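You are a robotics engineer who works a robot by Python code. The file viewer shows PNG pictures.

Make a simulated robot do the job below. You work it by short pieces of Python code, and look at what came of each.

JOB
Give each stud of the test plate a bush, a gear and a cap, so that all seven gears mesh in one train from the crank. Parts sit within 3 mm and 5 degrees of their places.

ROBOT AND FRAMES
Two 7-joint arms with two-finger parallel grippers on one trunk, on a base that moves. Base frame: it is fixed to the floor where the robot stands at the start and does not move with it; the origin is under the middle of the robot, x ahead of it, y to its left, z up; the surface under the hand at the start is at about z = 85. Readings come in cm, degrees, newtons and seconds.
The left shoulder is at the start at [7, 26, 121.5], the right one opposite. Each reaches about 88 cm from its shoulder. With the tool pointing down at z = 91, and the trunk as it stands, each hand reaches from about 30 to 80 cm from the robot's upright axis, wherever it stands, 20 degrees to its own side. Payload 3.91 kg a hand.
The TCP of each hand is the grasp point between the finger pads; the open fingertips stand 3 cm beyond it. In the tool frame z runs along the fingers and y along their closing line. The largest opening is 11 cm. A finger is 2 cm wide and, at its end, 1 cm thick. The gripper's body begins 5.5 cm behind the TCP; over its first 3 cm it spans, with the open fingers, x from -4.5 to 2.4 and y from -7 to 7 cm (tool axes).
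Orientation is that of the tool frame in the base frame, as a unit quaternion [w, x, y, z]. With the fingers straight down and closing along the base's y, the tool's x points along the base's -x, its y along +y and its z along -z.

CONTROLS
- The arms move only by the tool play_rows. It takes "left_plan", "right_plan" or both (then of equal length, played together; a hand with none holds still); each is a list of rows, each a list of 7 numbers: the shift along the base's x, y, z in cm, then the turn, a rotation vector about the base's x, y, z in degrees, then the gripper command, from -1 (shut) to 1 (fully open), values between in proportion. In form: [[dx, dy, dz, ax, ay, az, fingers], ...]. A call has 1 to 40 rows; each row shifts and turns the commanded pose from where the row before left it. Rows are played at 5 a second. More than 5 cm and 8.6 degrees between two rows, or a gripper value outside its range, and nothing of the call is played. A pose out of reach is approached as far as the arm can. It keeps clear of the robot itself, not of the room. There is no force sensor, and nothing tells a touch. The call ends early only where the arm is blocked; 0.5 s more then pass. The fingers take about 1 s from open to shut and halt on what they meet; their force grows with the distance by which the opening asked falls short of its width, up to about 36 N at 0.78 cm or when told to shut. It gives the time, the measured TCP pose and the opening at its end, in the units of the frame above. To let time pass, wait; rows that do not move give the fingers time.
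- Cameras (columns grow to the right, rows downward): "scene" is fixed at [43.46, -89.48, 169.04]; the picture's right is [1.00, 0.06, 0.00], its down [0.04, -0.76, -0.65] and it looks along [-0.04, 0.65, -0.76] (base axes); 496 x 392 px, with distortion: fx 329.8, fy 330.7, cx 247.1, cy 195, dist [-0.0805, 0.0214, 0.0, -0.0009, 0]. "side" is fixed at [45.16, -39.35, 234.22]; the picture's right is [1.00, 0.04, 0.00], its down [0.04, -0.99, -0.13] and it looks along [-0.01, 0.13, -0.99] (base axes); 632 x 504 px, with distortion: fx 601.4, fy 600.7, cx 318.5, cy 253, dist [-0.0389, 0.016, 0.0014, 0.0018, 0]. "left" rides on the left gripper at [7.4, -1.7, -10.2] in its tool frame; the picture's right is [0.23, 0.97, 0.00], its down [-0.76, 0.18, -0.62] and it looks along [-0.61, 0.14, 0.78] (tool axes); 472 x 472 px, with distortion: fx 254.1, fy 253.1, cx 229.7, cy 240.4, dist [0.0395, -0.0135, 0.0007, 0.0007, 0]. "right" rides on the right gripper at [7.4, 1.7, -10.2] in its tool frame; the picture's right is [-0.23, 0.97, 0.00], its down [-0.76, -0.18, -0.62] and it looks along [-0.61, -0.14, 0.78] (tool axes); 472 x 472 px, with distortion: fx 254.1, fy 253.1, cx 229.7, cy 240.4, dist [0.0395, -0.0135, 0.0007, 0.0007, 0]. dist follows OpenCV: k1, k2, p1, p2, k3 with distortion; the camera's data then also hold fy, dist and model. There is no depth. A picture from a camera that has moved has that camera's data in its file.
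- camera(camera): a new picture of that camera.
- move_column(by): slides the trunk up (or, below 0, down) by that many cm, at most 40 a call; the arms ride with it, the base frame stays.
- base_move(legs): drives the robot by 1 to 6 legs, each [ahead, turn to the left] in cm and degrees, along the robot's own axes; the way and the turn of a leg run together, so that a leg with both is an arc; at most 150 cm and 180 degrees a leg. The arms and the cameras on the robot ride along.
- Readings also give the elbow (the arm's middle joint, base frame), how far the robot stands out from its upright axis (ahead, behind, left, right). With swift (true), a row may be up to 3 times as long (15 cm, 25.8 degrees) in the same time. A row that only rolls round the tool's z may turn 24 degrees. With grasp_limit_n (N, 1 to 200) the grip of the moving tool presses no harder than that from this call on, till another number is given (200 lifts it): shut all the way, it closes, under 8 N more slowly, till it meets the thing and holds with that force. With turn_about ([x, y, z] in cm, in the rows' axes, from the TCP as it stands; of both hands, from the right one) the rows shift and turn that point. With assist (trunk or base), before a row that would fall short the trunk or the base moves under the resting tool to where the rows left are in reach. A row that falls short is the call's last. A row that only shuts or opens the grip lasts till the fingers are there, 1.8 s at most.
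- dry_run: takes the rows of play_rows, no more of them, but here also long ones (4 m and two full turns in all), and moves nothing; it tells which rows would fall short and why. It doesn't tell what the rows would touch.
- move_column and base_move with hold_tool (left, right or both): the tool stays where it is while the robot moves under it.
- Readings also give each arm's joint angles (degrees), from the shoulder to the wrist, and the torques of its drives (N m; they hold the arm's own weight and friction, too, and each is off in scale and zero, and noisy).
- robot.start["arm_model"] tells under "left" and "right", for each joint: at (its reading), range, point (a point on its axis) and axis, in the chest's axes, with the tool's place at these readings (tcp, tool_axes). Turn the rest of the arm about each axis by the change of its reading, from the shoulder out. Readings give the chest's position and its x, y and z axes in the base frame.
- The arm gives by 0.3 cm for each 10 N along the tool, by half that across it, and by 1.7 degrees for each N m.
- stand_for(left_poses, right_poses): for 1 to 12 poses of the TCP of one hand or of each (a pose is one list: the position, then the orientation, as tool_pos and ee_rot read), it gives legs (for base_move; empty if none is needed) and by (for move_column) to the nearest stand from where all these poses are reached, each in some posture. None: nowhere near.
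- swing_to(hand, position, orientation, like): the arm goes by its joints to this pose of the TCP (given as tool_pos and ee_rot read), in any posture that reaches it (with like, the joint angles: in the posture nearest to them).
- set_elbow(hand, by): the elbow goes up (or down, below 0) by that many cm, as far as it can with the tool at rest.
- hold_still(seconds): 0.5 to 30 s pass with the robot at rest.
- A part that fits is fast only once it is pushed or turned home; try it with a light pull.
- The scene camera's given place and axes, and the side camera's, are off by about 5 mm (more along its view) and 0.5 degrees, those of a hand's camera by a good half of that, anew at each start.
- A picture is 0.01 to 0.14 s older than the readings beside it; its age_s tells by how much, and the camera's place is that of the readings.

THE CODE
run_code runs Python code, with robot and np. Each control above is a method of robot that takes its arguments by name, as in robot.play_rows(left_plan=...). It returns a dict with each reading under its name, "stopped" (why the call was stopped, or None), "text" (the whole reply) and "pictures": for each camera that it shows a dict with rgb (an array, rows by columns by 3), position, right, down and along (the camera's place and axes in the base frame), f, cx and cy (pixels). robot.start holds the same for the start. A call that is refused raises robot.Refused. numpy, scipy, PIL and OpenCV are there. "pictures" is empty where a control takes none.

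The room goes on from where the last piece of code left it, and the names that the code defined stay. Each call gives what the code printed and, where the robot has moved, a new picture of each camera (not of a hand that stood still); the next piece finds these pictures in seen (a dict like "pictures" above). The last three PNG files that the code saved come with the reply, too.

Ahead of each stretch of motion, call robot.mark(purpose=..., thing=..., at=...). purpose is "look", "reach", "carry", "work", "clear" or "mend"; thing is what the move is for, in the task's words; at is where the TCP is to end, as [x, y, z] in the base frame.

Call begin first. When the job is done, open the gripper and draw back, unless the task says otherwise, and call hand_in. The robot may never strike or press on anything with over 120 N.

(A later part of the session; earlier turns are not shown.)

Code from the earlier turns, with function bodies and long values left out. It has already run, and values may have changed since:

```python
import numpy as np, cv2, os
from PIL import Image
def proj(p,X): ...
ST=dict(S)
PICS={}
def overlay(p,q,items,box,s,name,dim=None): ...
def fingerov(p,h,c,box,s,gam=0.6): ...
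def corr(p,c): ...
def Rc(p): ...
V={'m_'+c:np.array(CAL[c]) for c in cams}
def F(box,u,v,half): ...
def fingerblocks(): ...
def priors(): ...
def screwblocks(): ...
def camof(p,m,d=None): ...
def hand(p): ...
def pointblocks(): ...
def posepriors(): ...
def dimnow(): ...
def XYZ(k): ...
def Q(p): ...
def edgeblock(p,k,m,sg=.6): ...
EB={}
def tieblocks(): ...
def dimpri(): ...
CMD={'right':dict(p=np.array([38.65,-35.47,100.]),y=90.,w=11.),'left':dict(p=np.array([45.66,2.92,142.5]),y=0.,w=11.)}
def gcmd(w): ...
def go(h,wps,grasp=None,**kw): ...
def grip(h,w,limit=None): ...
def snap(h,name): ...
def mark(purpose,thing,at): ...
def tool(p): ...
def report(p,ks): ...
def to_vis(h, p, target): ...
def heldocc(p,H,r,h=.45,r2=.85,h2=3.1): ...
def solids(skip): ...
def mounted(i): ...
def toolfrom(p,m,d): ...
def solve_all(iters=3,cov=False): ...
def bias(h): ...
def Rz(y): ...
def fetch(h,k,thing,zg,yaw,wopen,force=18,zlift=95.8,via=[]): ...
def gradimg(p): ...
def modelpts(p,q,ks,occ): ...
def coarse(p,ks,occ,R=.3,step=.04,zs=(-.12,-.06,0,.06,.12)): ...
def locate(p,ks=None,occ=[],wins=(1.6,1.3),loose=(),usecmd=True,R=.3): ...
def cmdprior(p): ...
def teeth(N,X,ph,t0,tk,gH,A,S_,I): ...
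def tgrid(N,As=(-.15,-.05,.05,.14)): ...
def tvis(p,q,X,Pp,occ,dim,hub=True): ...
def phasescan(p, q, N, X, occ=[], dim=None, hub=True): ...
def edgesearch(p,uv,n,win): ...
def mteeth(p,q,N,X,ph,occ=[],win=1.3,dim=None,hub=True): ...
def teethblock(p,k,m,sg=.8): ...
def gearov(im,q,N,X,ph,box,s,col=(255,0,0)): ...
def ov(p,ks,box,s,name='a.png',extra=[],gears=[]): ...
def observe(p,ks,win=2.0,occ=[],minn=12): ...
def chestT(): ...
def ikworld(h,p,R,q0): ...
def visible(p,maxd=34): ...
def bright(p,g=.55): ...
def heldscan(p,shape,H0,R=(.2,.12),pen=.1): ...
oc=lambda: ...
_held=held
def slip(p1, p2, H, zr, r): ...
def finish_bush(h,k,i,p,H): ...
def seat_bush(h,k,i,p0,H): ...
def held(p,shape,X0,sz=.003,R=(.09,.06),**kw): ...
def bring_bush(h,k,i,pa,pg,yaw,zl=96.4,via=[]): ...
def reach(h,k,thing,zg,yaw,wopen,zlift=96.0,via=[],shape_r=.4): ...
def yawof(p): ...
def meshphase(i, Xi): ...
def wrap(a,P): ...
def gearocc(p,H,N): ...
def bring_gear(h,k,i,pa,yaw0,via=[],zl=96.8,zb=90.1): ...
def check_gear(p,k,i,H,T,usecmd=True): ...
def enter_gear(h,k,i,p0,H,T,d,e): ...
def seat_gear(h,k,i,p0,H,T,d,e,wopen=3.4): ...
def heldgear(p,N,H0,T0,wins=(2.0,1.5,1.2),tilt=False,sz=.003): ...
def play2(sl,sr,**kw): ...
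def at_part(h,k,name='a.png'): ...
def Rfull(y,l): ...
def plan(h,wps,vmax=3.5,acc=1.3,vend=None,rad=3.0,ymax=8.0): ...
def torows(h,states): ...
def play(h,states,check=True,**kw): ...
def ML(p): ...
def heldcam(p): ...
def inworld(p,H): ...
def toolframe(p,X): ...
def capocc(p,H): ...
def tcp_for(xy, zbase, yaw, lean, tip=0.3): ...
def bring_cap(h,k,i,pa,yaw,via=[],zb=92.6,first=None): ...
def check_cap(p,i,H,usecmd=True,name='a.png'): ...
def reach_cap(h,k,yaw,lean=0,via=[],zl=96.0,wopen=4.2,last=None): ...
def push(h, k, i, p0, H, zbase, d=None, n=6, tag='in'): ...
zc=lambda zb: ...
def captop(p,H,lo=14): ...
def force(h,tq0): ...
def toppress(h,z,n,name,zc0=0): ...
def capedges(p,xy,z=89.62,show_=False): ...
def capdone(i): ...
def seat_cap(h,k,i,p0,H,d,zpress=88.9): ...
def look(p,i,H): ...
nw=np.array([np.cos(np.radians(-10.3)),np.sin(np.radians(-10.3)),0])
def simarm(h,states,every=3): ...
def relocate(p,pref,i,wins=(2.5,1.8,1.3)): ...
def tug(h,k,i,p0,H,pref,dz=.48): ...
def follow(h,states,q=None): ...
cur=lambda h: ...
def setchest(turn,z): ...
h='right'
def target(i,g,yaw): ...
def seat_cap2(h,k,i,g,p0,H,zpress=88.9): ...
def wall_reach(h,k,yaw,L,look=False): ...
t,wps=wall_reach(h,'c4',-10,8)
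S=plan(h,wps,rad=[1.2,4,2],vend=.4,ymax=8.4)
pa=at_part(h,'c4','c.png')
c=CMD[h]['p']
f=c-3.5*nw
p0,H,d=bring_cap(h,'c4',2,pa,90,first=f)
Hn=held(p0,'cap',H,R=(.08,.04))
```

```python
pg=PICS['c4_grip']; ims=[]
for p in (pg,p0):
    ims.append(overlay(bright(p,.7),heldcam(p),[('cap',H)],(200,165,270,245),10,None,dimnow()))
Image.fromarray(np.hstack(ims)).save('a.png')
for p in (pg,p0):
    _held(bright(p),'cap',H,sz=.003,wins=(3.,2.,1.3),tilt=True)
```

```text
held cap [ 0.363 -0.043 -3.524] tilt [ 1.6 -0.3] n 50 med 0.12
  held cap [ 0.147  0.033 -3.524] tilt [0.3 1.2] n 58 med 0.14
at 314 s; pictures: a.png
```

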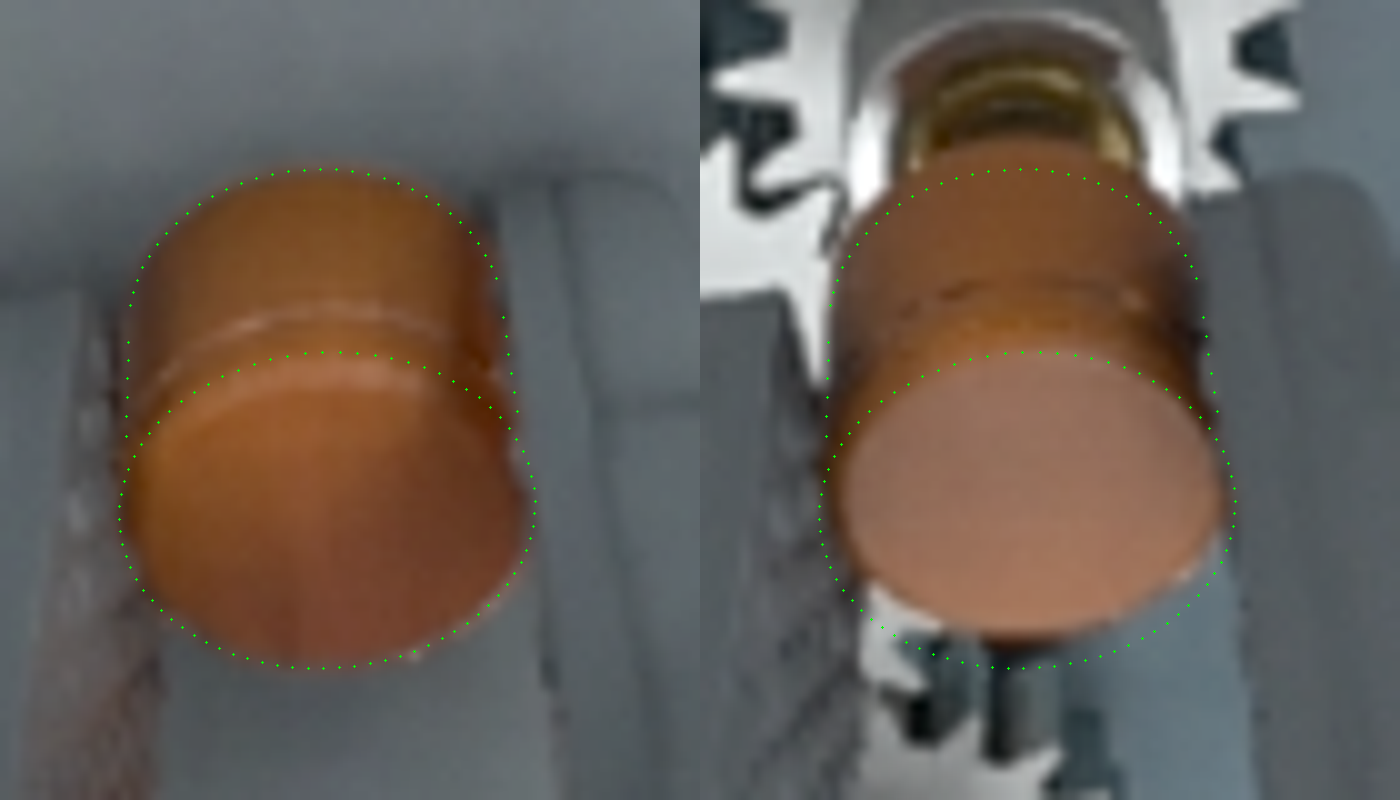

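```python
for dz in (0,-.15,-.3):
    Hh=_held(bright(p0),'cap',[.15+.05*dz,0,-3.524+dz],sz=.003,wins=(2.,1.3)); w=inworld(p0,Hh); print('   ',np.round(capedges(p0,w[:2],w[2]),3))
Hh=_held(bright(p0),'cap',[.15,0,-3.524],sz=.5,wins=(2.,1.3))
Hh=_held(bright(pg),'cap',H,sz=.5,wins=(2.,1.3))
w=inworld(pg,H); print(np.round(capedges(pg,w[:2],w[2]),3))
for n,Hx in (('c3_over',[.11,-.025,-3.3]),('c6_over',[-.17,-.02,-3.366])):
    p=PICS[n]; Hh=_held(bright(p),'cap',Hx,sz=.5,wins=(2.,1.3)); w=inworld(p,np.array(Hx)); print(n,np.round(capedges(p,w[:2],w[2]),3))
```

```text
held cap [ 0.168  0.009 -3.524] tilt [ 0. -0.] n 52 med 0.30
    [ 0.007  0.028 -0.062 -0.019]
  held cap [ 0.287 -0.006 -3.674] tilt [ 0. -0.] n 51 med 0.17
    [ 0.032  0.025 -0.058  0.013]
  held cap [ 0.13  -0.002 -3.824] tilt [-0.  0.] n 38 med 0.25
    [ 0.165  0.033  0.009 -0.094]
  held cap [ 0.541 -0.05  -3.937] tilt [ 0. -0.] n 53 med 0.28
  held cap [ 0.58  -0.087 -3.718] tilt [ 0. -0.] n 58 med 0.12
[-0.047  0.016 -0.014 -0.027]
  held cap [ 0.033 -0.01  -3.171] tilt [-0. -0.] n 59 med 0.22
c3_over [ 0.008  0.    -0.022  0.062]
  held cap [-0.136 -0.053 -3.426] tilt [ 0. -0.] n 53 med 0.12
c6_over [ 0.013 -0.051 -0.07  -0.009]
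at 314 s; pictures: none, as the robot has not moved
```

```python
def mirror(p,Hx,col,im,box,s):
    w=inworld(p,np.array(Hx)); q=Q(p); a=np.radians(np.arange(0,360,5))
    P=np.c_[w[0]+1.17*np.cos(a),w[1]+1.17*np.sin(a),np.full(len(a),2*89.49-w[2])]
    for u in proj(q,P): cv2.circle(im,(int((u[0]-box[0]+.5)*s),int((u[1]-box[1]+.5)*s)),1,col,-1)
    return w
pn=snap(h,'c4_over_b'); print(captop(pn,H),captop(p0,H))
box=(208,155,258,205); s=14; ims=[]
for n,Hs in (('c3_over',[([.085,-.025,-3.255],(0,255,0))]),('c6_over',[([-.09,-.02,-3.49],(0,255,0))]),('c3_over2',[([.241,-.03,-3.2],(0,255,0))]),('c4_over',[([.168,0,-3.524],(0,255,255)),([.29,-.01,-3.68],(0,255,0)),([.54,-.04,-3.94],(255,255,0))])):
    p=PICS[n]; im=np.array(Image.fromarray(bright(p,.7)['rgb']).crop(box).resize((50*s,50*s),Image.BICUBIC))
    for Hx,col in Hs: print(n,np.round(mirror(p,Hx,col,im,box,s),2))
    ims.append(im)
Image.fromarray(np.vstack([np.hstack(ims[:2]),np.hstack(ims[2:])])).save('a.png')
```

```text
228.65985971238857 228.65985971238857
c3_over [ 28.16 -17.52  91.58]
c6_over [ 24.79 -33.32  91.36]
c3_over2 [ 28.17 -17.41  91.43]
c4_over [ 27.27 -12.3   91.43]
c4_over [ 27.28 -12.17  91.27]
c4_over [ 27.31 -11.92  91.01]
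at 314 s; pictures: a.png
```

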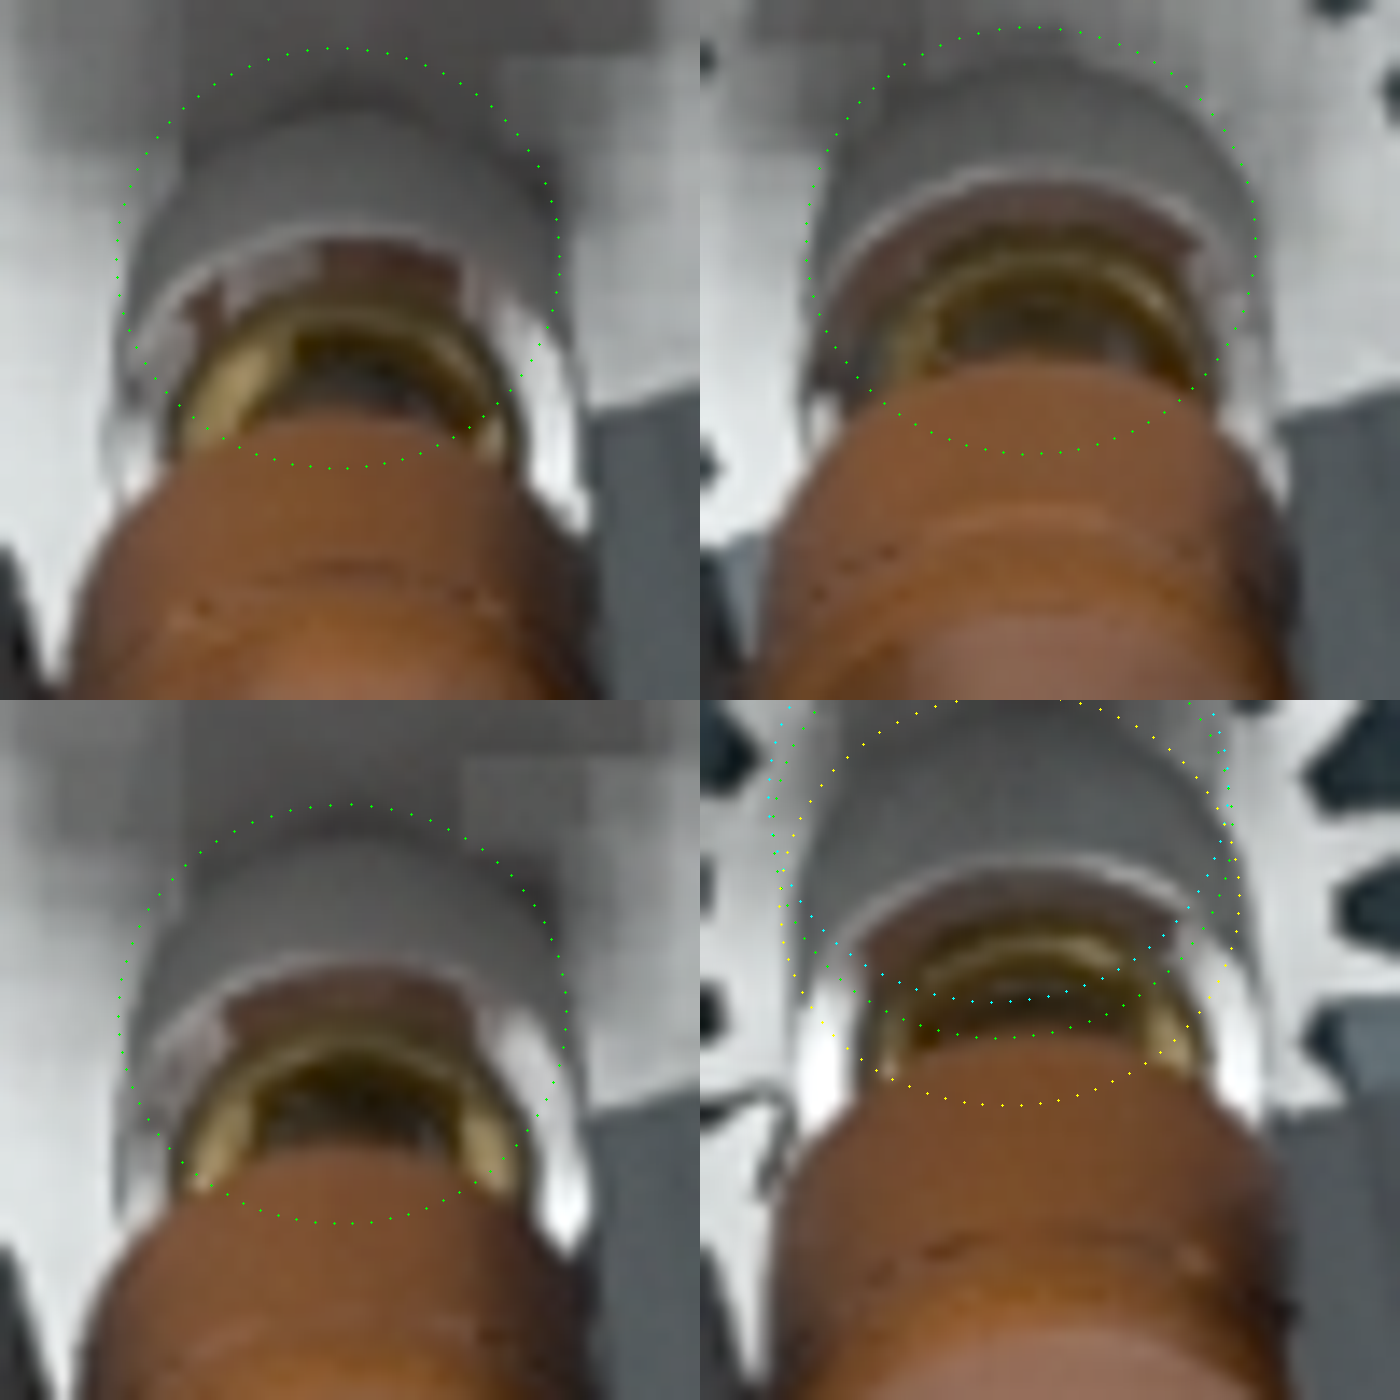

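```python
H=np.array([.42,-.025,-3.81]); T=target(2,'gF_m',90); w=inworld(p0,H); d=T-w[:2]; print(w,T,d)
mark('carry','cap',CMD[h]['p']+[*d,-.7])
c=CMD[h]['p'].copy()
play(h,np.array([np.r_[c+[*d,dz],90,0] for dz in (0,-.2,-.45,-.7)]))
p=snap(h,'c4_in'); check_cap(p,2,H,usecmd=False); print('moved',np.round(tool(p)[1]-tool(p0)[1],3),'captop',captop(p,H),captop(p0,H),np.round(capedges(p,inworld(p,H)[:2],inworld(p,H)[2]),3),ST[h+'_joint torques'])
```

```text
[ 27.29114462 -12.04283948  91.14120761] [ 27.23913678 -11.89568413] [-0.05200783  0.14715535]
right t 315.5 pos [27.38, -12.32, 94.19] yaw 89.76 tilt [0.1 8. ] w 2.27 q [67.0, 20.8, -119.7, 128.4, -62.7, -42.7, 104.0] chest [0.06, -0.05, 141.7] stop None
   cmd [ 27.35 -12.31  94.4   90.     0.     8.  ] err [ 0.03 -0.01 -0.21] rows 4
c4_in tool(vis) [ 27.19  -12.298  94.216] yaw 90.10 tilt [0.25 8.16] d [-0.03 -0.1  -0.08 -0.1   0.01 -0.05]
   gA_m [31.513 -8.984] n 24 med 0.41
   gF_m [ 27.248 -11.954] n 86 med 0.30
   gG_m [ 28.13  -17.509] n 27 med 0.26
cap base [ 27.232 -11.866  90.408] diff [ 0.    -0.128] tool-cmd-bias [ 0.032 -0.023 -0.069]
moved [-0.068  0.172 -0.731] captop 228.10329624279925 228.7032962427992 [ 0.011  0.017  0.121 -0.004] [14.4, -1.03, 5.72, 5.83, 0.6, -0.18, -0.07]
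at 315 s; pictures: scene, right, side, a.png
```

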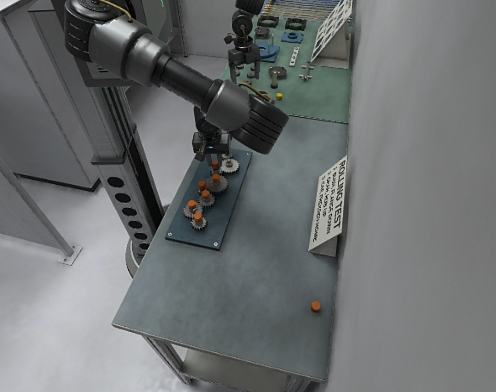

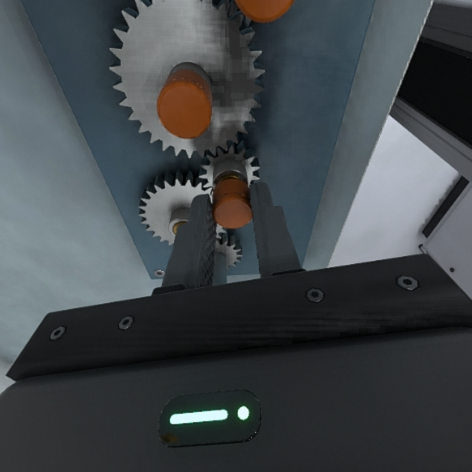

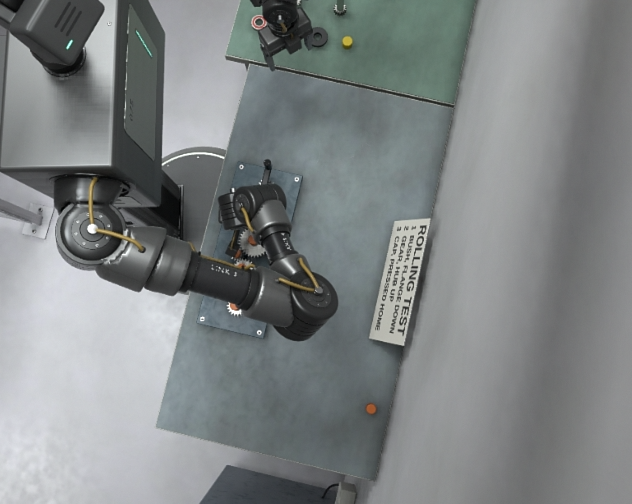

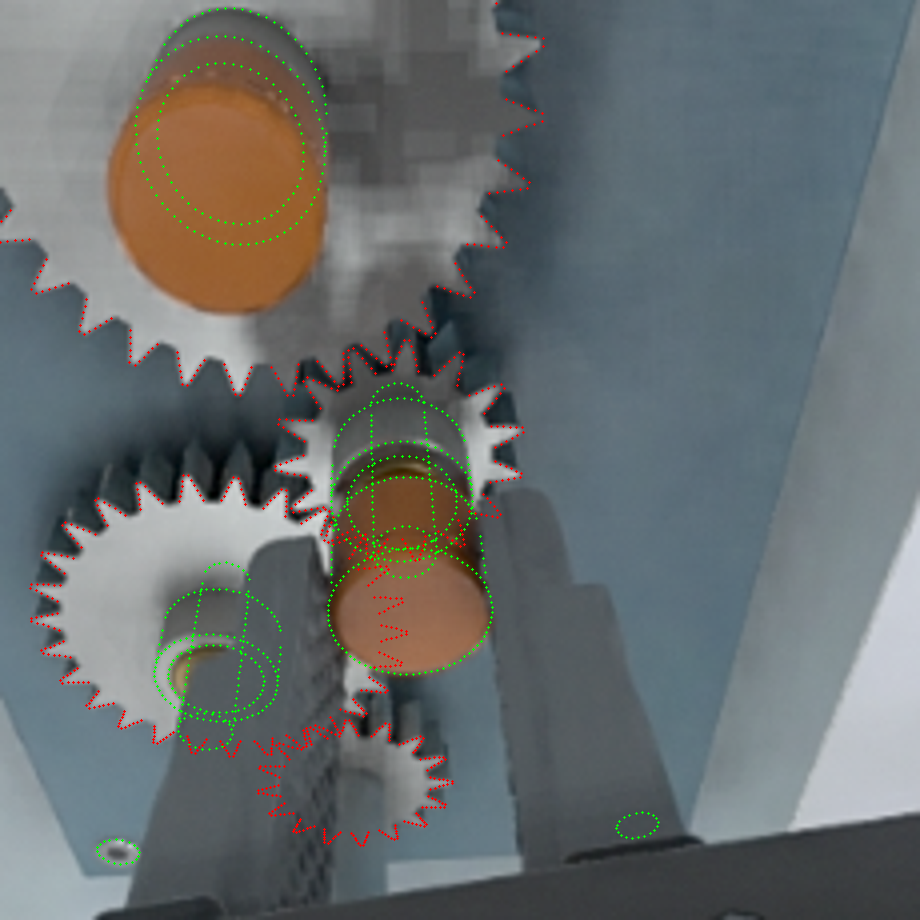

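```python
mark('work','cap',CMD[h]['p']+[0,0,-.8])
p1,_=push(h,'c4',2,p0,H,88.88,d=None,n=5,tag='press'); print(np.round(capedges(p1,V['Xs2']),3))
```

```text
right t 316.6 pos [27.26, -12.54, 93.4] yaw 89.94 tilt [0.25 8.32] w 2.27 q [65.6, 21.9, -119.4, 126.9, -61.1, -43.2, 100.5] chest [-0.11, -0.05, 141.67] stop None
   cmd [ 27.35 -12.31  92.85  90.     0.     8.  ] err [-0.09 -0.23  0.55] rows 5
c4_press tool(vis) [ 27.186 -12.356  93.481] yaw 90.14 tilt [0.24 8.38] d [ 0.06 -0.19 -0.13 -0.01  0.    0.01]
   gA_m [31.516 -8.98 ] n 15 med 0.30
   gF_m [ 27.249 -11.956] n 27 med 0.17
   gG_m [ 28.131 -17.506] n 29 med 0.22
cap base [ 27.227 -11.908  89.674] diff [ 0.006 -0.083] tool-cmd-bias [ 0.027 -0.083  0.754]
  >> asked 88.88 got 89.67 lag 0.79 slip px -0.60 [9.79, -2.07, 3.18, 1.51, 0.49, 0.11, 0.04]
[ 0.123  0.043 -0.117  0.008]
at 317 s; pictures: scene, right, side, a.png
```

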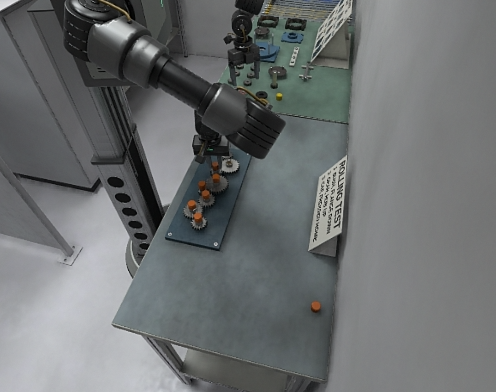

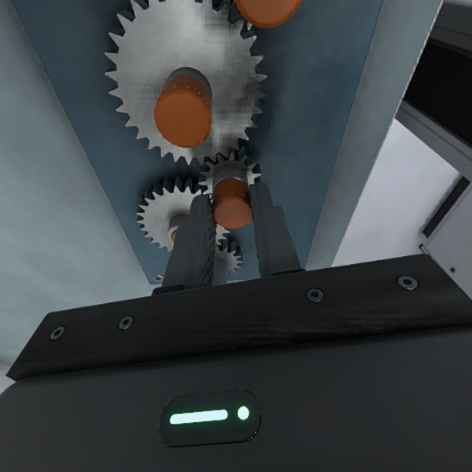

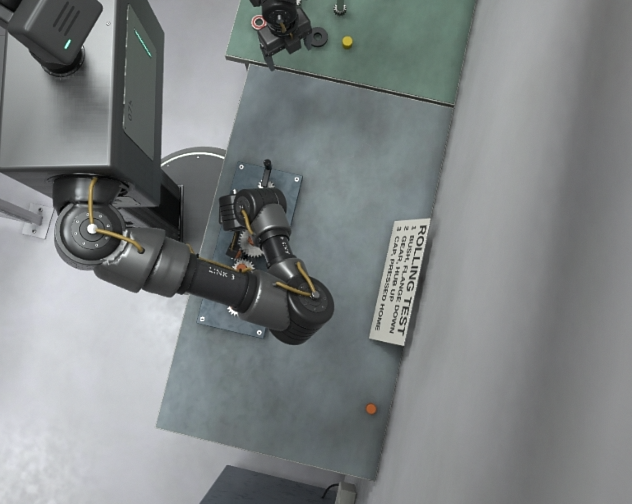

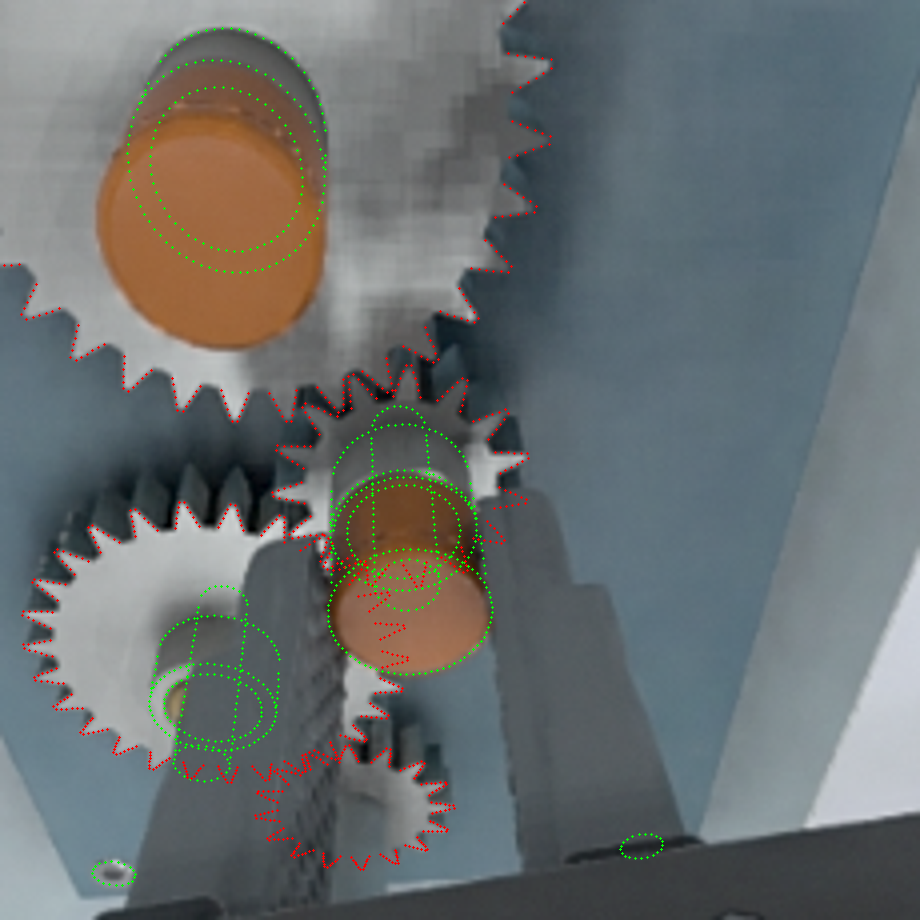

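```python
pq=tug(h,'c4',2,p0,H,p1,dz=.42)
```

```text
right t 317.4 pos [27.26, -12.54, 93.4] yaw 89.94 tilt [0.25 8.32] w 2.27 q [65.7, 21.8, -119.4, 127.2, -61.4, -43.3, 101.0] chest [0.01, 0.05, 141.6] stop None
   cmd [ 27.35 -12.31  93.39  90.     0.     8.  ] err [-0.09 -0.23  0.01] rows 2
right t 318.2 pos [27.35, -12.25, 93.25] yaw 89.85 tilt [0.25 8.33] w 2.35 q [65.5, 21.7, -119.4, 126.8, -61.3, -43.3, 100.9] chest [0.01, 0.07, 141.62] stop None
   cmd [ 27.35 -12.31  93.39  90.     0.     8.  ] err [-0.    0.06 -0.14] rows 1
right t 319.3 pos [27.3, -12.32, 93.44] yaw 89.85 tilt [0.17 8.25] w 2.34 q [65.8, 21.6, -119.4, 127.3, -61.7, -43.1, 101.6] chest [0.07, -0.1, 141.68] stop None
   cmd [ 27.35 -12.31  93.81  90.     0.     8.  ] err [-0.05 -0.01 -0.37] rows 4
c4_zero tool(vis) [ 27.194 -12.295  93.356] yaw 89.99 tilt [0.2 8.3] d [ 0.   -0.13 -0.12 -0.04 -0.02 -0.06]
   gF_m [ 27.25  -11.955] n 27 med 0.14
   gG_m [ 28.132 -17.505] n 29 med 0.24
c4_zero [ 27.194 -12.295  93.356] foot [ 27.232 -11.853  89.548] captop 228.80 [ 0.116  0.046 -0.12   0.02 ]
c4_tug tool(vis) [ 27.023 -12.585  93.779] yaw 89.86 tilt [0.08 8.41] d [ 0.03 -0.12 -0.35 -0.05 -0.1   0.12]
   gF_m [ 27.25  -11.951] n 17 med 0.20
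   gG_m [ 28.134 -17.501] n 24 med 0.19
c4_tug [ 27.023 -12.585  93.779] foot [ 27.053 -12.136  89.972] captop 226.19 [-0.014  0.177  0.075 -0.116]
at 319 s; pictures: scene, side, a.png
```

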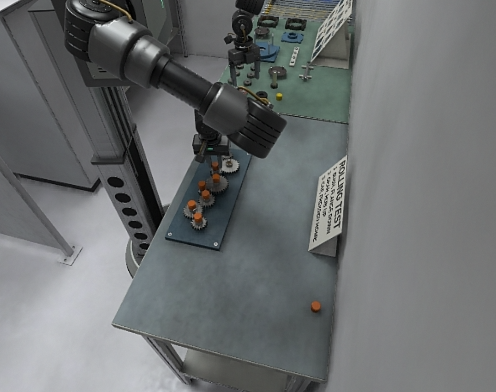

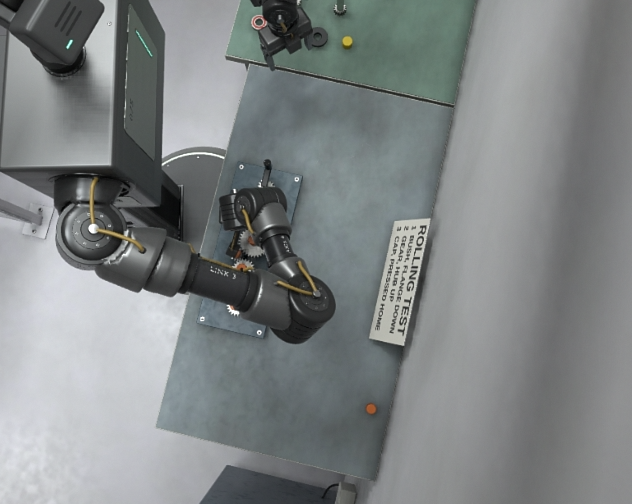

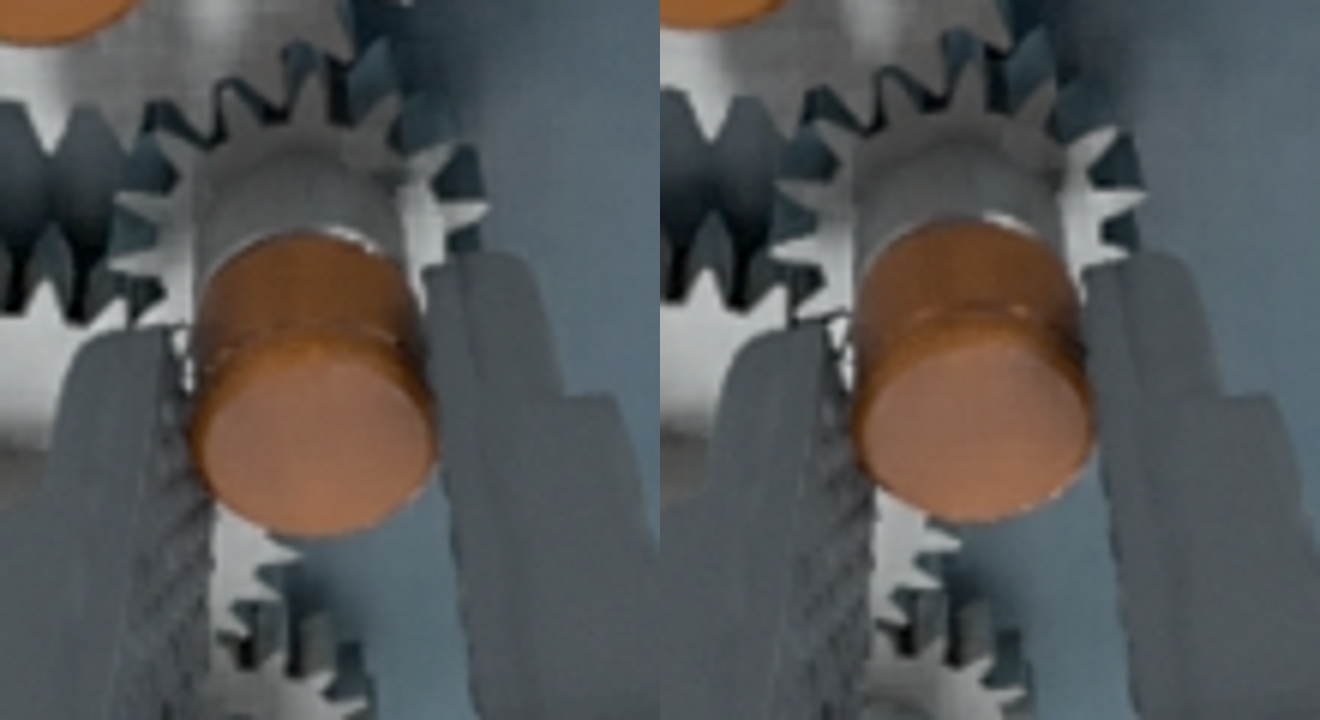

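```python
for e in [e for e in EB if e[0]=='c4_tug']: EB.pop(e)
V['d_c4_tug']=V['d_c4_zero'].copy(); g=locate(pq,occ=lambda:capocc(pq,toolframe(pq,[*V['Xs2'],89.65])),usecmd=False,R=.2); solve_all(2); relocate(pq,pq,2,wins=(1.6,1.3))
E=capedges(pq,V['Xs2'])
if abs(E[0]-.12)<.05:
    capdone(2); tcp_for.__defaults__=(.33,)
    mark('clear','cap',CMD[h]['p']+[0,0,3]); grip(h,3.4,limit=200)
    t,wps=wall_reach(h,'c5',-10,12); wps[0]=(CMD[h]['p']+[0,-.2,2.6],None,3.4)
    S=plan(h,wps,rad=[1.2,4,2],vend=.4,ymax=8.3); simarm(h,S,2); print(robot.dry_run(right_plan=torows(h,S))['text'])
```

```text
c4_tug tool(vis) [ 27.196 -12.292  93.579] yaw 90.00 tilt [0.13 8.37] d [-0.09 -0.03  0.03 -0.02 -0.06 -0.02]
   gF_m [ 27.249 -11.953] n 32 med 0.24
   gG_m [ 28.131 -17.505] n 26 med 0.29
c4_tug [ 27.196 -12.292  93.579] foot [ 27.229 -11.846  89.772] captop 226.19 [ 0.122  0.051 -0.113  0.015]
right t 320.0 pos [27.31, -12.16, 93.69] yaw 89.85 tilt [0.25 8.33] w 3.36 q [66.0, 21.6, -119.4, 127.5, -61.8, -43.1, 101.8] chest [0.03, -0.09, 141.68] stop None
   cmd [ 27.35 -12.31  93.81  90.     3.4    8.  ] err [-0.04  0.15 -0.12] rows 1
[ 27.4 -12.4  95.2  90.    3.4   8. ] q [  68.   21. -119.  130.  -64.  -42.  106.] err 0.0 mg 14 elbow [ 42. -34. 127.] wall: el 24.7 wr 42.9
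[ 30.1 -17.2  96.3  79.2   3.5   8.4] q [  70.   32. -118.  132.  -61.  -40.  105.] err 0.0 mg 12 elbow [ 41. -42. 129.] wall: el 25.2 wr 39.9
[ 33.5 -23.1  96.2  65.4   3.6   9. ] q [  71.   46. -116.  129.  -54.  -37.  100.] err 0.0 mg 15 elbow [ 36. -49. 131.] wall: el 28.0 wr 36.2
[ 37.  -29.   96.1  51.6   3.7   9.5] q [  71.   56. -115.  123.  -49.  -32.   98.] err 0.0 mg 21 elbow [ 32. -54. 133.] wall: el 31.2 wr 32.4
[ 40.5 -35.   95.9  37.7   3.8  10.1] q [  72.   63. -113.  116.  -46.  -26.   99.] err 0.0 mg 28 elbow [ 29. -57. 134.] wall: el 33.8 wr 28.7
[ 44.  -40.9  95.8  23.9   3.9  10.6] q [  73.   66. -112.  107.  -44.  -20.  103.] err 0.0 mg 35 elbow [ 27. -58. 135.] wall: el 35.4 wr 24.9
[ 47.4 -46.8  95.7  10.1   4.   11.2] q [  73.   67. -110.   97.  -44.  -14.  108.] err 0.0 mg 37 elbow [ 27. -58. 136.] wall: el 35.9 wr 21.0
[ 50.9 -52.8  95.5  -3.7   4.1  11.7] q [  73.   66. -109.   83.  -44.   -8.  114.] err 0.0 mg 38 elbow [ 27. -58. 135.] wall: el 35.3 wr 16.9
[ 55.6 -56.1  92.9 -10.    4.2  12. ] q [  70.   58. -109.   64.  -41.    1.  113.] err 0.0 mg 38 elbow [ 31. -55. 133.] wall: el 32.1 wr 11.8
[ 57.5 -56.4  89.3 -10.    4.2  12. ] q [  65.   50. -110.   49.  -38.    7.  111.] err 0.0 mg 37 elbow [ 34. -51. 130.] wall: el 30.3 wr 9.8
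[ 57.8 -56.5  88.6 -10.    4.2  12. ] q [  64.   49. -110.   46.  -37.    9.  111.] err 0.0 mg 37 elbow [ 34. -51. 129.] wall: el 30.0 wr 9.5
every row is in reach
at 320 s; pictures: scene, right, side
```

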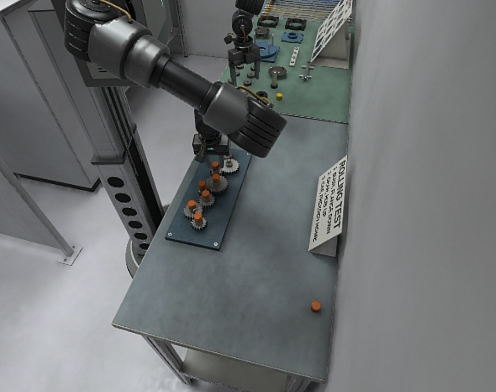

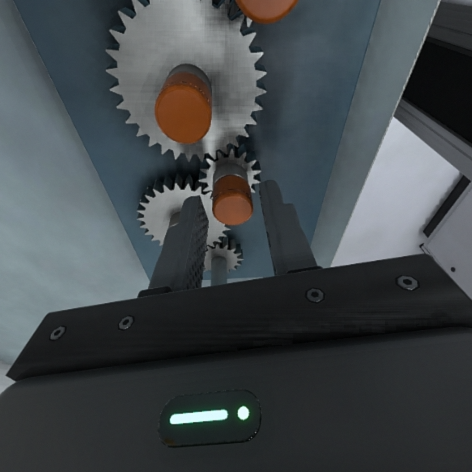

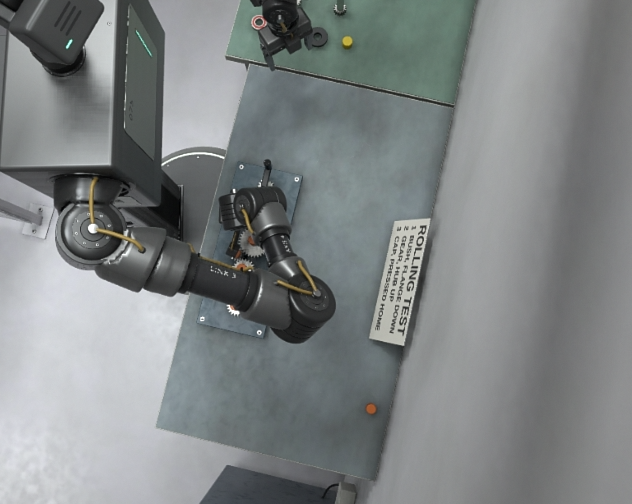

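```python
mark('reach','cap',t); play(h,S); pa=at_part(h,'c5','c.png'); print(bias(h))
w=XYZ('c5'); print(np.round(capedges(pa,w[:2],w[2]),3)); _held(bright(pa),'cap',toolframe(pa,w),sz=.5,wins=(2.,1.3))
p=PICS['c4_at']; _held(bright(p),'cap',toolframe(p,XYZ('c4')),sz=.5,wins=(2.,1.3))
p=PICS['c6_at']; _held(bright(p),'cap',toolframe(p,XYZ('c6')),sz=.5,wins=(2.,1.3))
p=PICS['c3_at']; _held(bright(p),'cap',toolframe(p,XYZ('c3')),sz=.5,wins=(2.,1.3))
```

```text
right t 324.9 pos [57.8, -56.46, 88.38] yaw -9.87 tilt [11.9  -2.52] w 4.18 q [63.9, 49.0, -110.4, 46.9, -36.4, 7.8, 111.3] chest [0.11, -0.05, 141.76] stop None
   cmd [ 57.84 -56.45  88.55 -10.     4.2   12.  ] err [-0.04 -0.01 -0.17] rows 20
c5_at tool(vis) [ 57.651 -56.331  88.462] yaw -9.85 tilt [12.01 -2.45] d [-0.02 -0.19 -0.11  0.03  0.01  0.01]
   c5 [ 58.177 -56.522] n 83 med 0.17
   part in tool [ 0.529 -0.076 -3.505]
[-0.189382    0.04627753 -0.11247993]
[-0.016  0.006 -0.038 -0.034]
  held cap [ 0.627 -0.101 -3.596] tilt [0. 0.] n 88 med 0.18
  held cap [ 0.523 -0.054 -3.654] tilt [0. 0.] n 89 med 0.22
  held cap [-0.107  0.029 -3.376] tilt [ 0. -0.] n 92 med 0.14
  held cap [ 0.037 -0.303 -3.331] tilt [ 0. -0.] n 89 med 0.10
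at 325 s; pictures: scene, right, side, c.png
```

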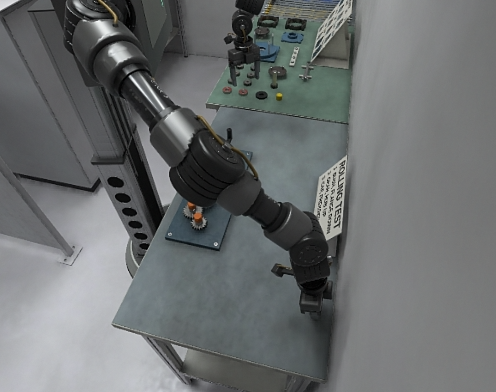

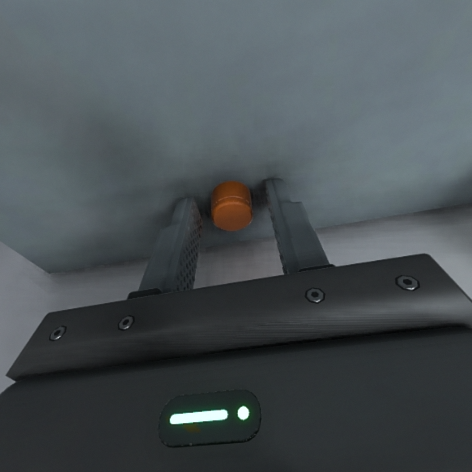

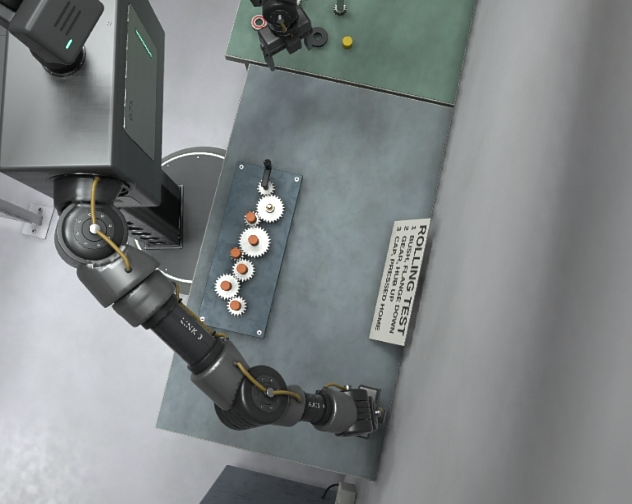

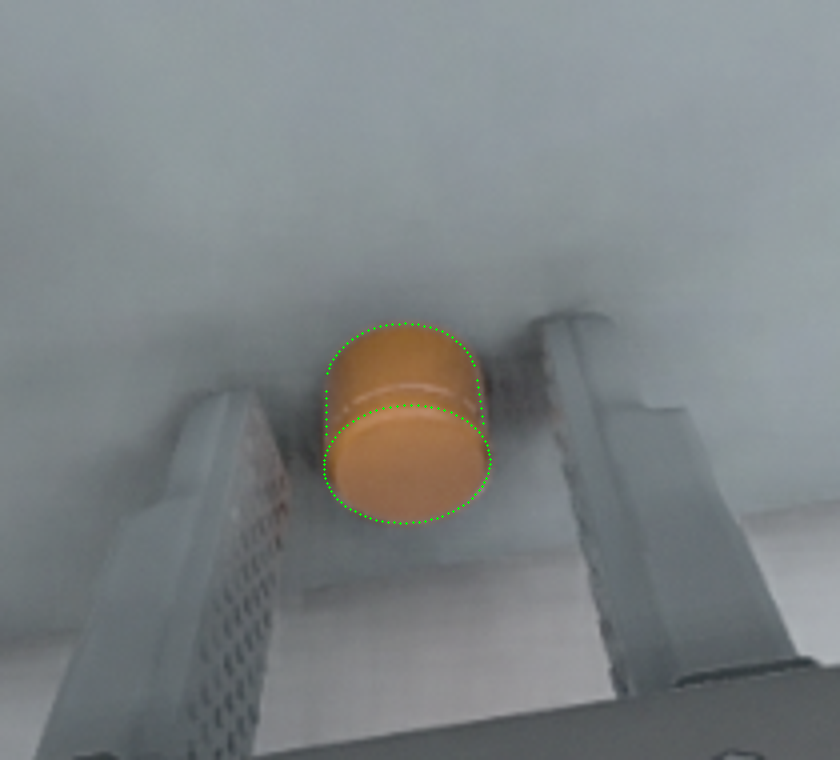

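```python
c=CMD[h]['p']; f=c-4.5*nw; f[2]=96.2
p0,H,d=bring_cap(h,'c5',1,pa,90,first=f,zb=92.7)
Hn=held(p0,'cap',H,R=(.08,.04)); print(H,Hn,captop(PICS['c5_grip'],H),captop(p0,H),V['Xs1'],V['XgA_m'])
pg=PICS['c5_grip']; ims=[]
for p in (pg,p0):
    ims.append(overlay(bright(p,.7),heldcam(p),[('cap',H)],(200,165,270,245),10,None,dimnow()))
Image.fromarray(np.hstack(ims)).save('b.png')
```

```text
right t 325.9 pos [57.83, -56.48, 88.34] yaw -9.87 tilt [11.9  -2.52] w 2.28 q [63.8, 48.9, -110.4, 46.6, -36.4, 8.0, 111.2] chest [0.09, -0.05, 141.76] stop None
   cmd [ 57.84 -56.45  88.55 -10.     0.    12.  ] err [-0.01 -0.03 -0.21] rows 1
  held cap [ 0.579 -0.067 -3.505] tilt [0. 0.] n 58 med 0.21
right t 330.6 pos [31.63, -9.5, 94.86] yaw 89.80 tilt [ 0.43 12.  ] w 2.28 q [69.5, 22.7, -116.3, 123.3, -56.1, -36.6, 94.2] chest [-0.04, -0.01, 141.63] stop None
   cmd [31.73 -9.62 95.09 90.    0.   12.  ] err [-0.1   0.12 -0.23] rows 20
  slip [0.48 0.4  0.6 ]
c5_over tool(vis) [31.547 -9.626 94.974] yaw 89.85 tilt [ 0.56 12.11] d [ 0.09 -0.06 -0.05 -0.03  0.03  0.05]
   scrD [23.665  1.647] n 23 med 0.30
   gA_m [31.518 -8.975] n 112 med 0.32
   gF_m [ 27.253 -11.953] n 32 med 0.24
cap base [31.623 -9.035 91.472] diff [-0.035  0.038] tool-cmd-bias [ 0.001 -0.043 -0.   ]
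  held cap [ 0.586 -0.02  -3.505] tilt [0. 0.] n 54 med 0.16
[ 0.57857693 -0.04109289 -3.50495465] [ 0.5862657  -0.02014881 -3.50500023] 229.64093082150086 230.5409308215008 [31.58801944 -8.99740687] [31.5184127  -8.97496617]
at 331 s; pictures: scene, right, side, a.png, b.png
```

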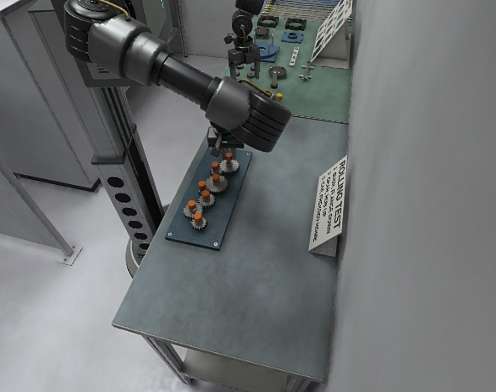

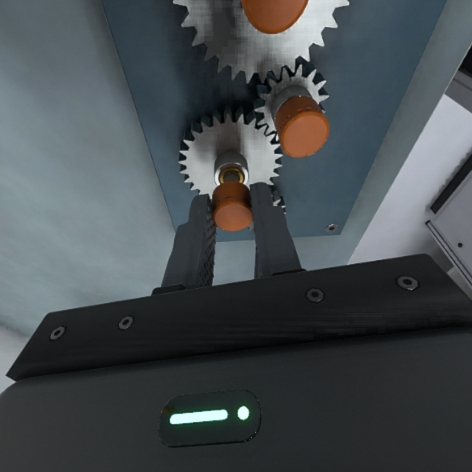

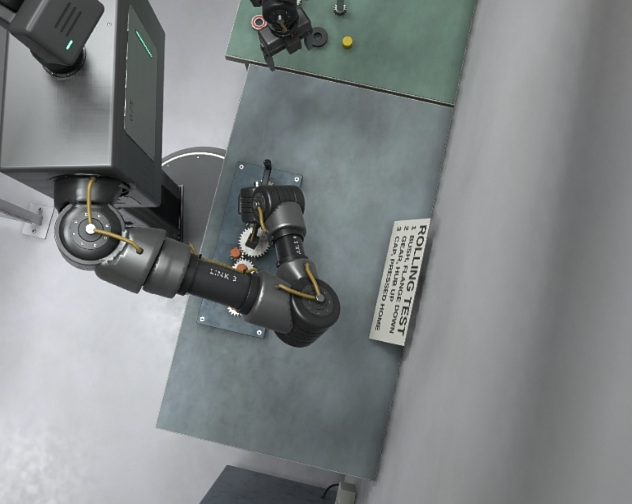

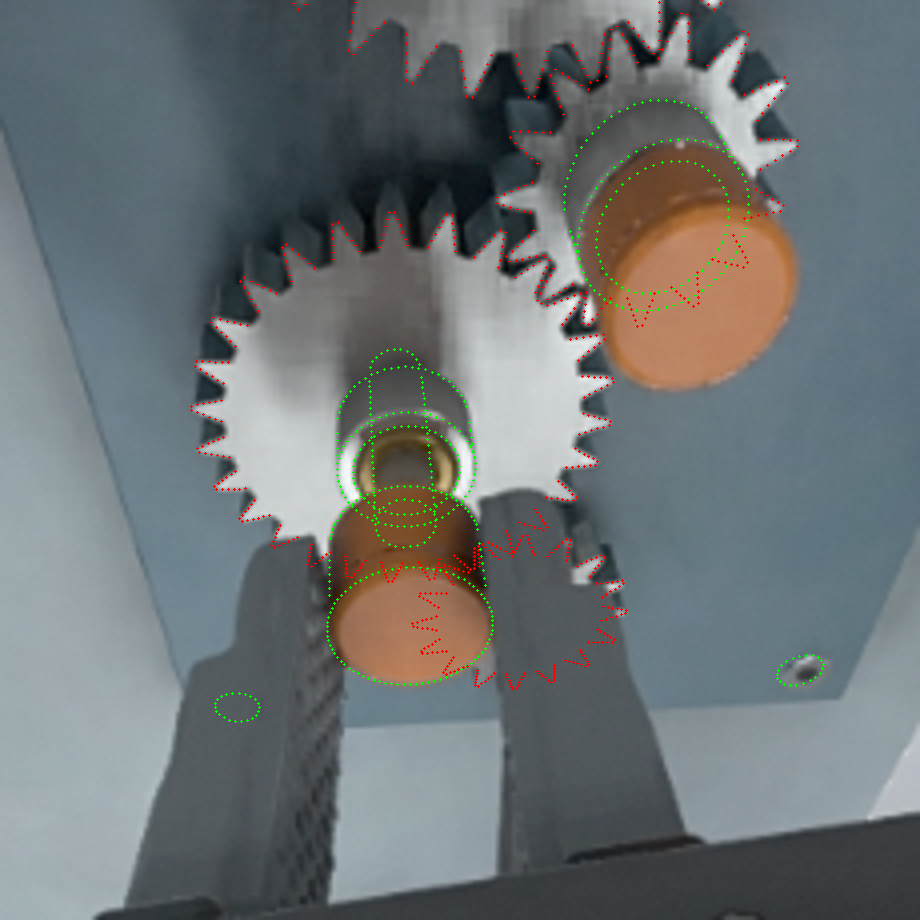

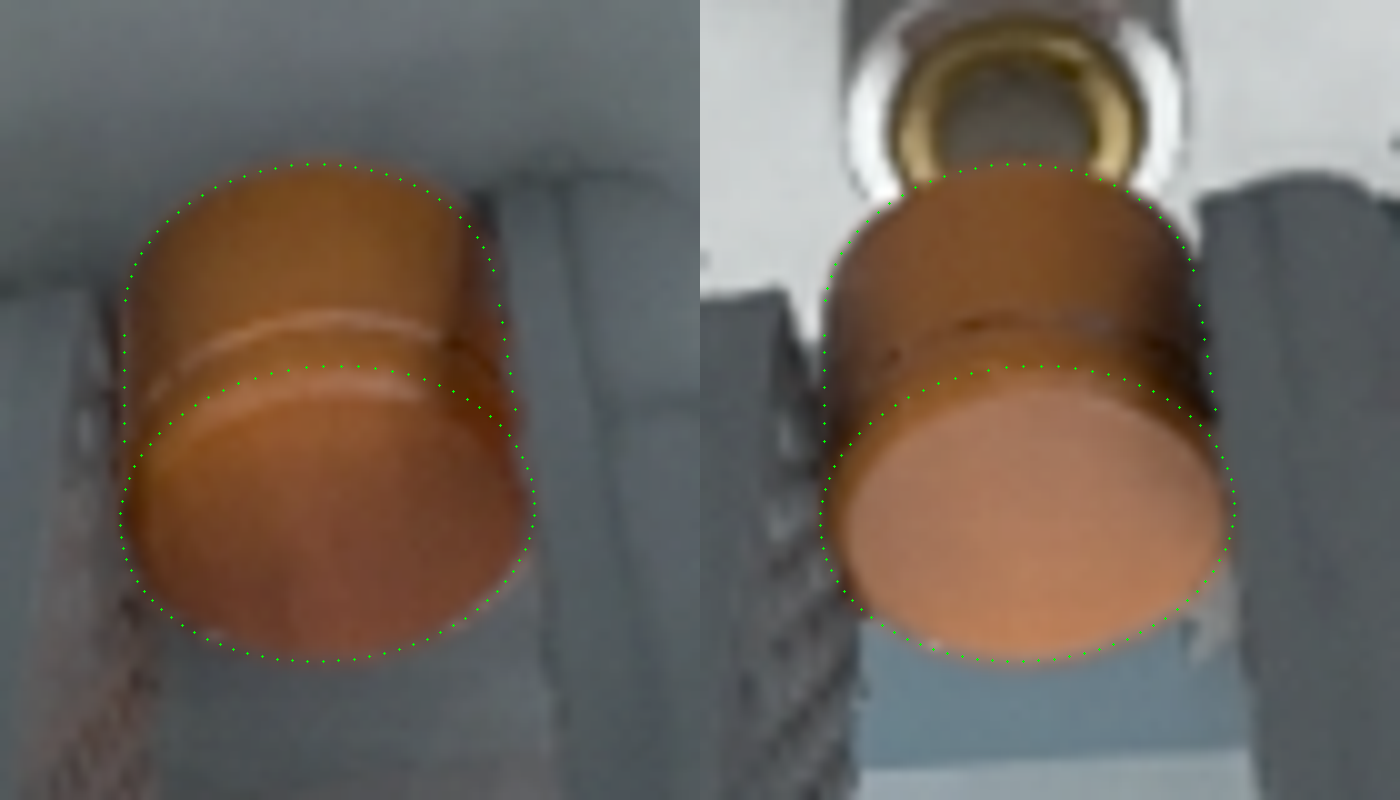

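```python
SX=.065; H=(H+Hn)/2
p1=seat_cap2(h,'c5',1,'gA_m',p0,H)
```

```text
corr [-0.05924073  0.11031173]
right t 331.6 pos [31.65, -9.67, 93.7] yaw 89.78 tilt [ 0.27 12.16] w 2.28 q [67.8, 23.0, -116.4, 121.4, -54.6, -37.2, 91.5] chest [-0.02, -0.01, 141.63] stop None
   cmd [31.68 -9.51 93.87 90.    0.   12.  ] err [-0.03 -0.16 -0.17] rows 4
c5_in tool(vis) [31.507 -9.577 93.744] yaw 89.85 tilt [ 0.45 12.22] d [-0.08 -0.14 -0.02 -0.03 -0.02  0.01]
   scrD [23.674  1.654] n 16 med 0.32
   gA_m [31.517 -8.972] n 64 med 0.36
   gF_m [ 27.252 -11.952] n 35 med 0.21
cap base [31.565 -8.975 90.242] diff [ 0.022 -0.02 ] tool-cmd-bias [ 0.02  -0.105 -0.01 ]
  >> asked 90.25 got 90.24 lag -0.01 slip px 0.50 [14.86, 0.41, 5.98, 5.66, 0.29, -0.23, -0.07]
  off target [-0.012  0.054]
right t 332.7 pos [31.6, -9.53, 93.02] yaw 89.81 tilt [ 0.51 12.41] w 2.3 q [66.8, 23.5, -116.2, 120.2, -53.4, -37.2, 89.2] chest [-0.17, -0.03, 141.56] stop None
   cmd [31.68 -9.51 92.51 90.    0.   12.  ] err [-0.08 -0.02  0.51] rows 4
c5_press tool(vis) [31.498 -9.542 93.205] yaw 89.85 tilt [ 0.65 12.43] d [ 0.02 -0.15 -0.09 -0.01  0.05  0.02]
   scrD [23.677  1.652] n 18 med 0.30
   gA_m [31.518 -8.972] n 26 med 0.27
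   gF_m [ 27.253 -11.946] n 33 med 0.25
cap base [31.568 -8.928 89.706] diff [ 0.02  -0.066] tool-cmd-bias [ 0.01  -0.073  0.804]
  >> asked 88.90 got 89.71 lag 0.81 slip px 0.40 [10.68, 1.24, 1.64, 1.7, -0.55, -0.09, -0.15]
  edges [ 0.14   0.032 -0.119 -0.039] off target [-0.015  0.007]
at 333 s; pictures: scene, right, side, a.png
```

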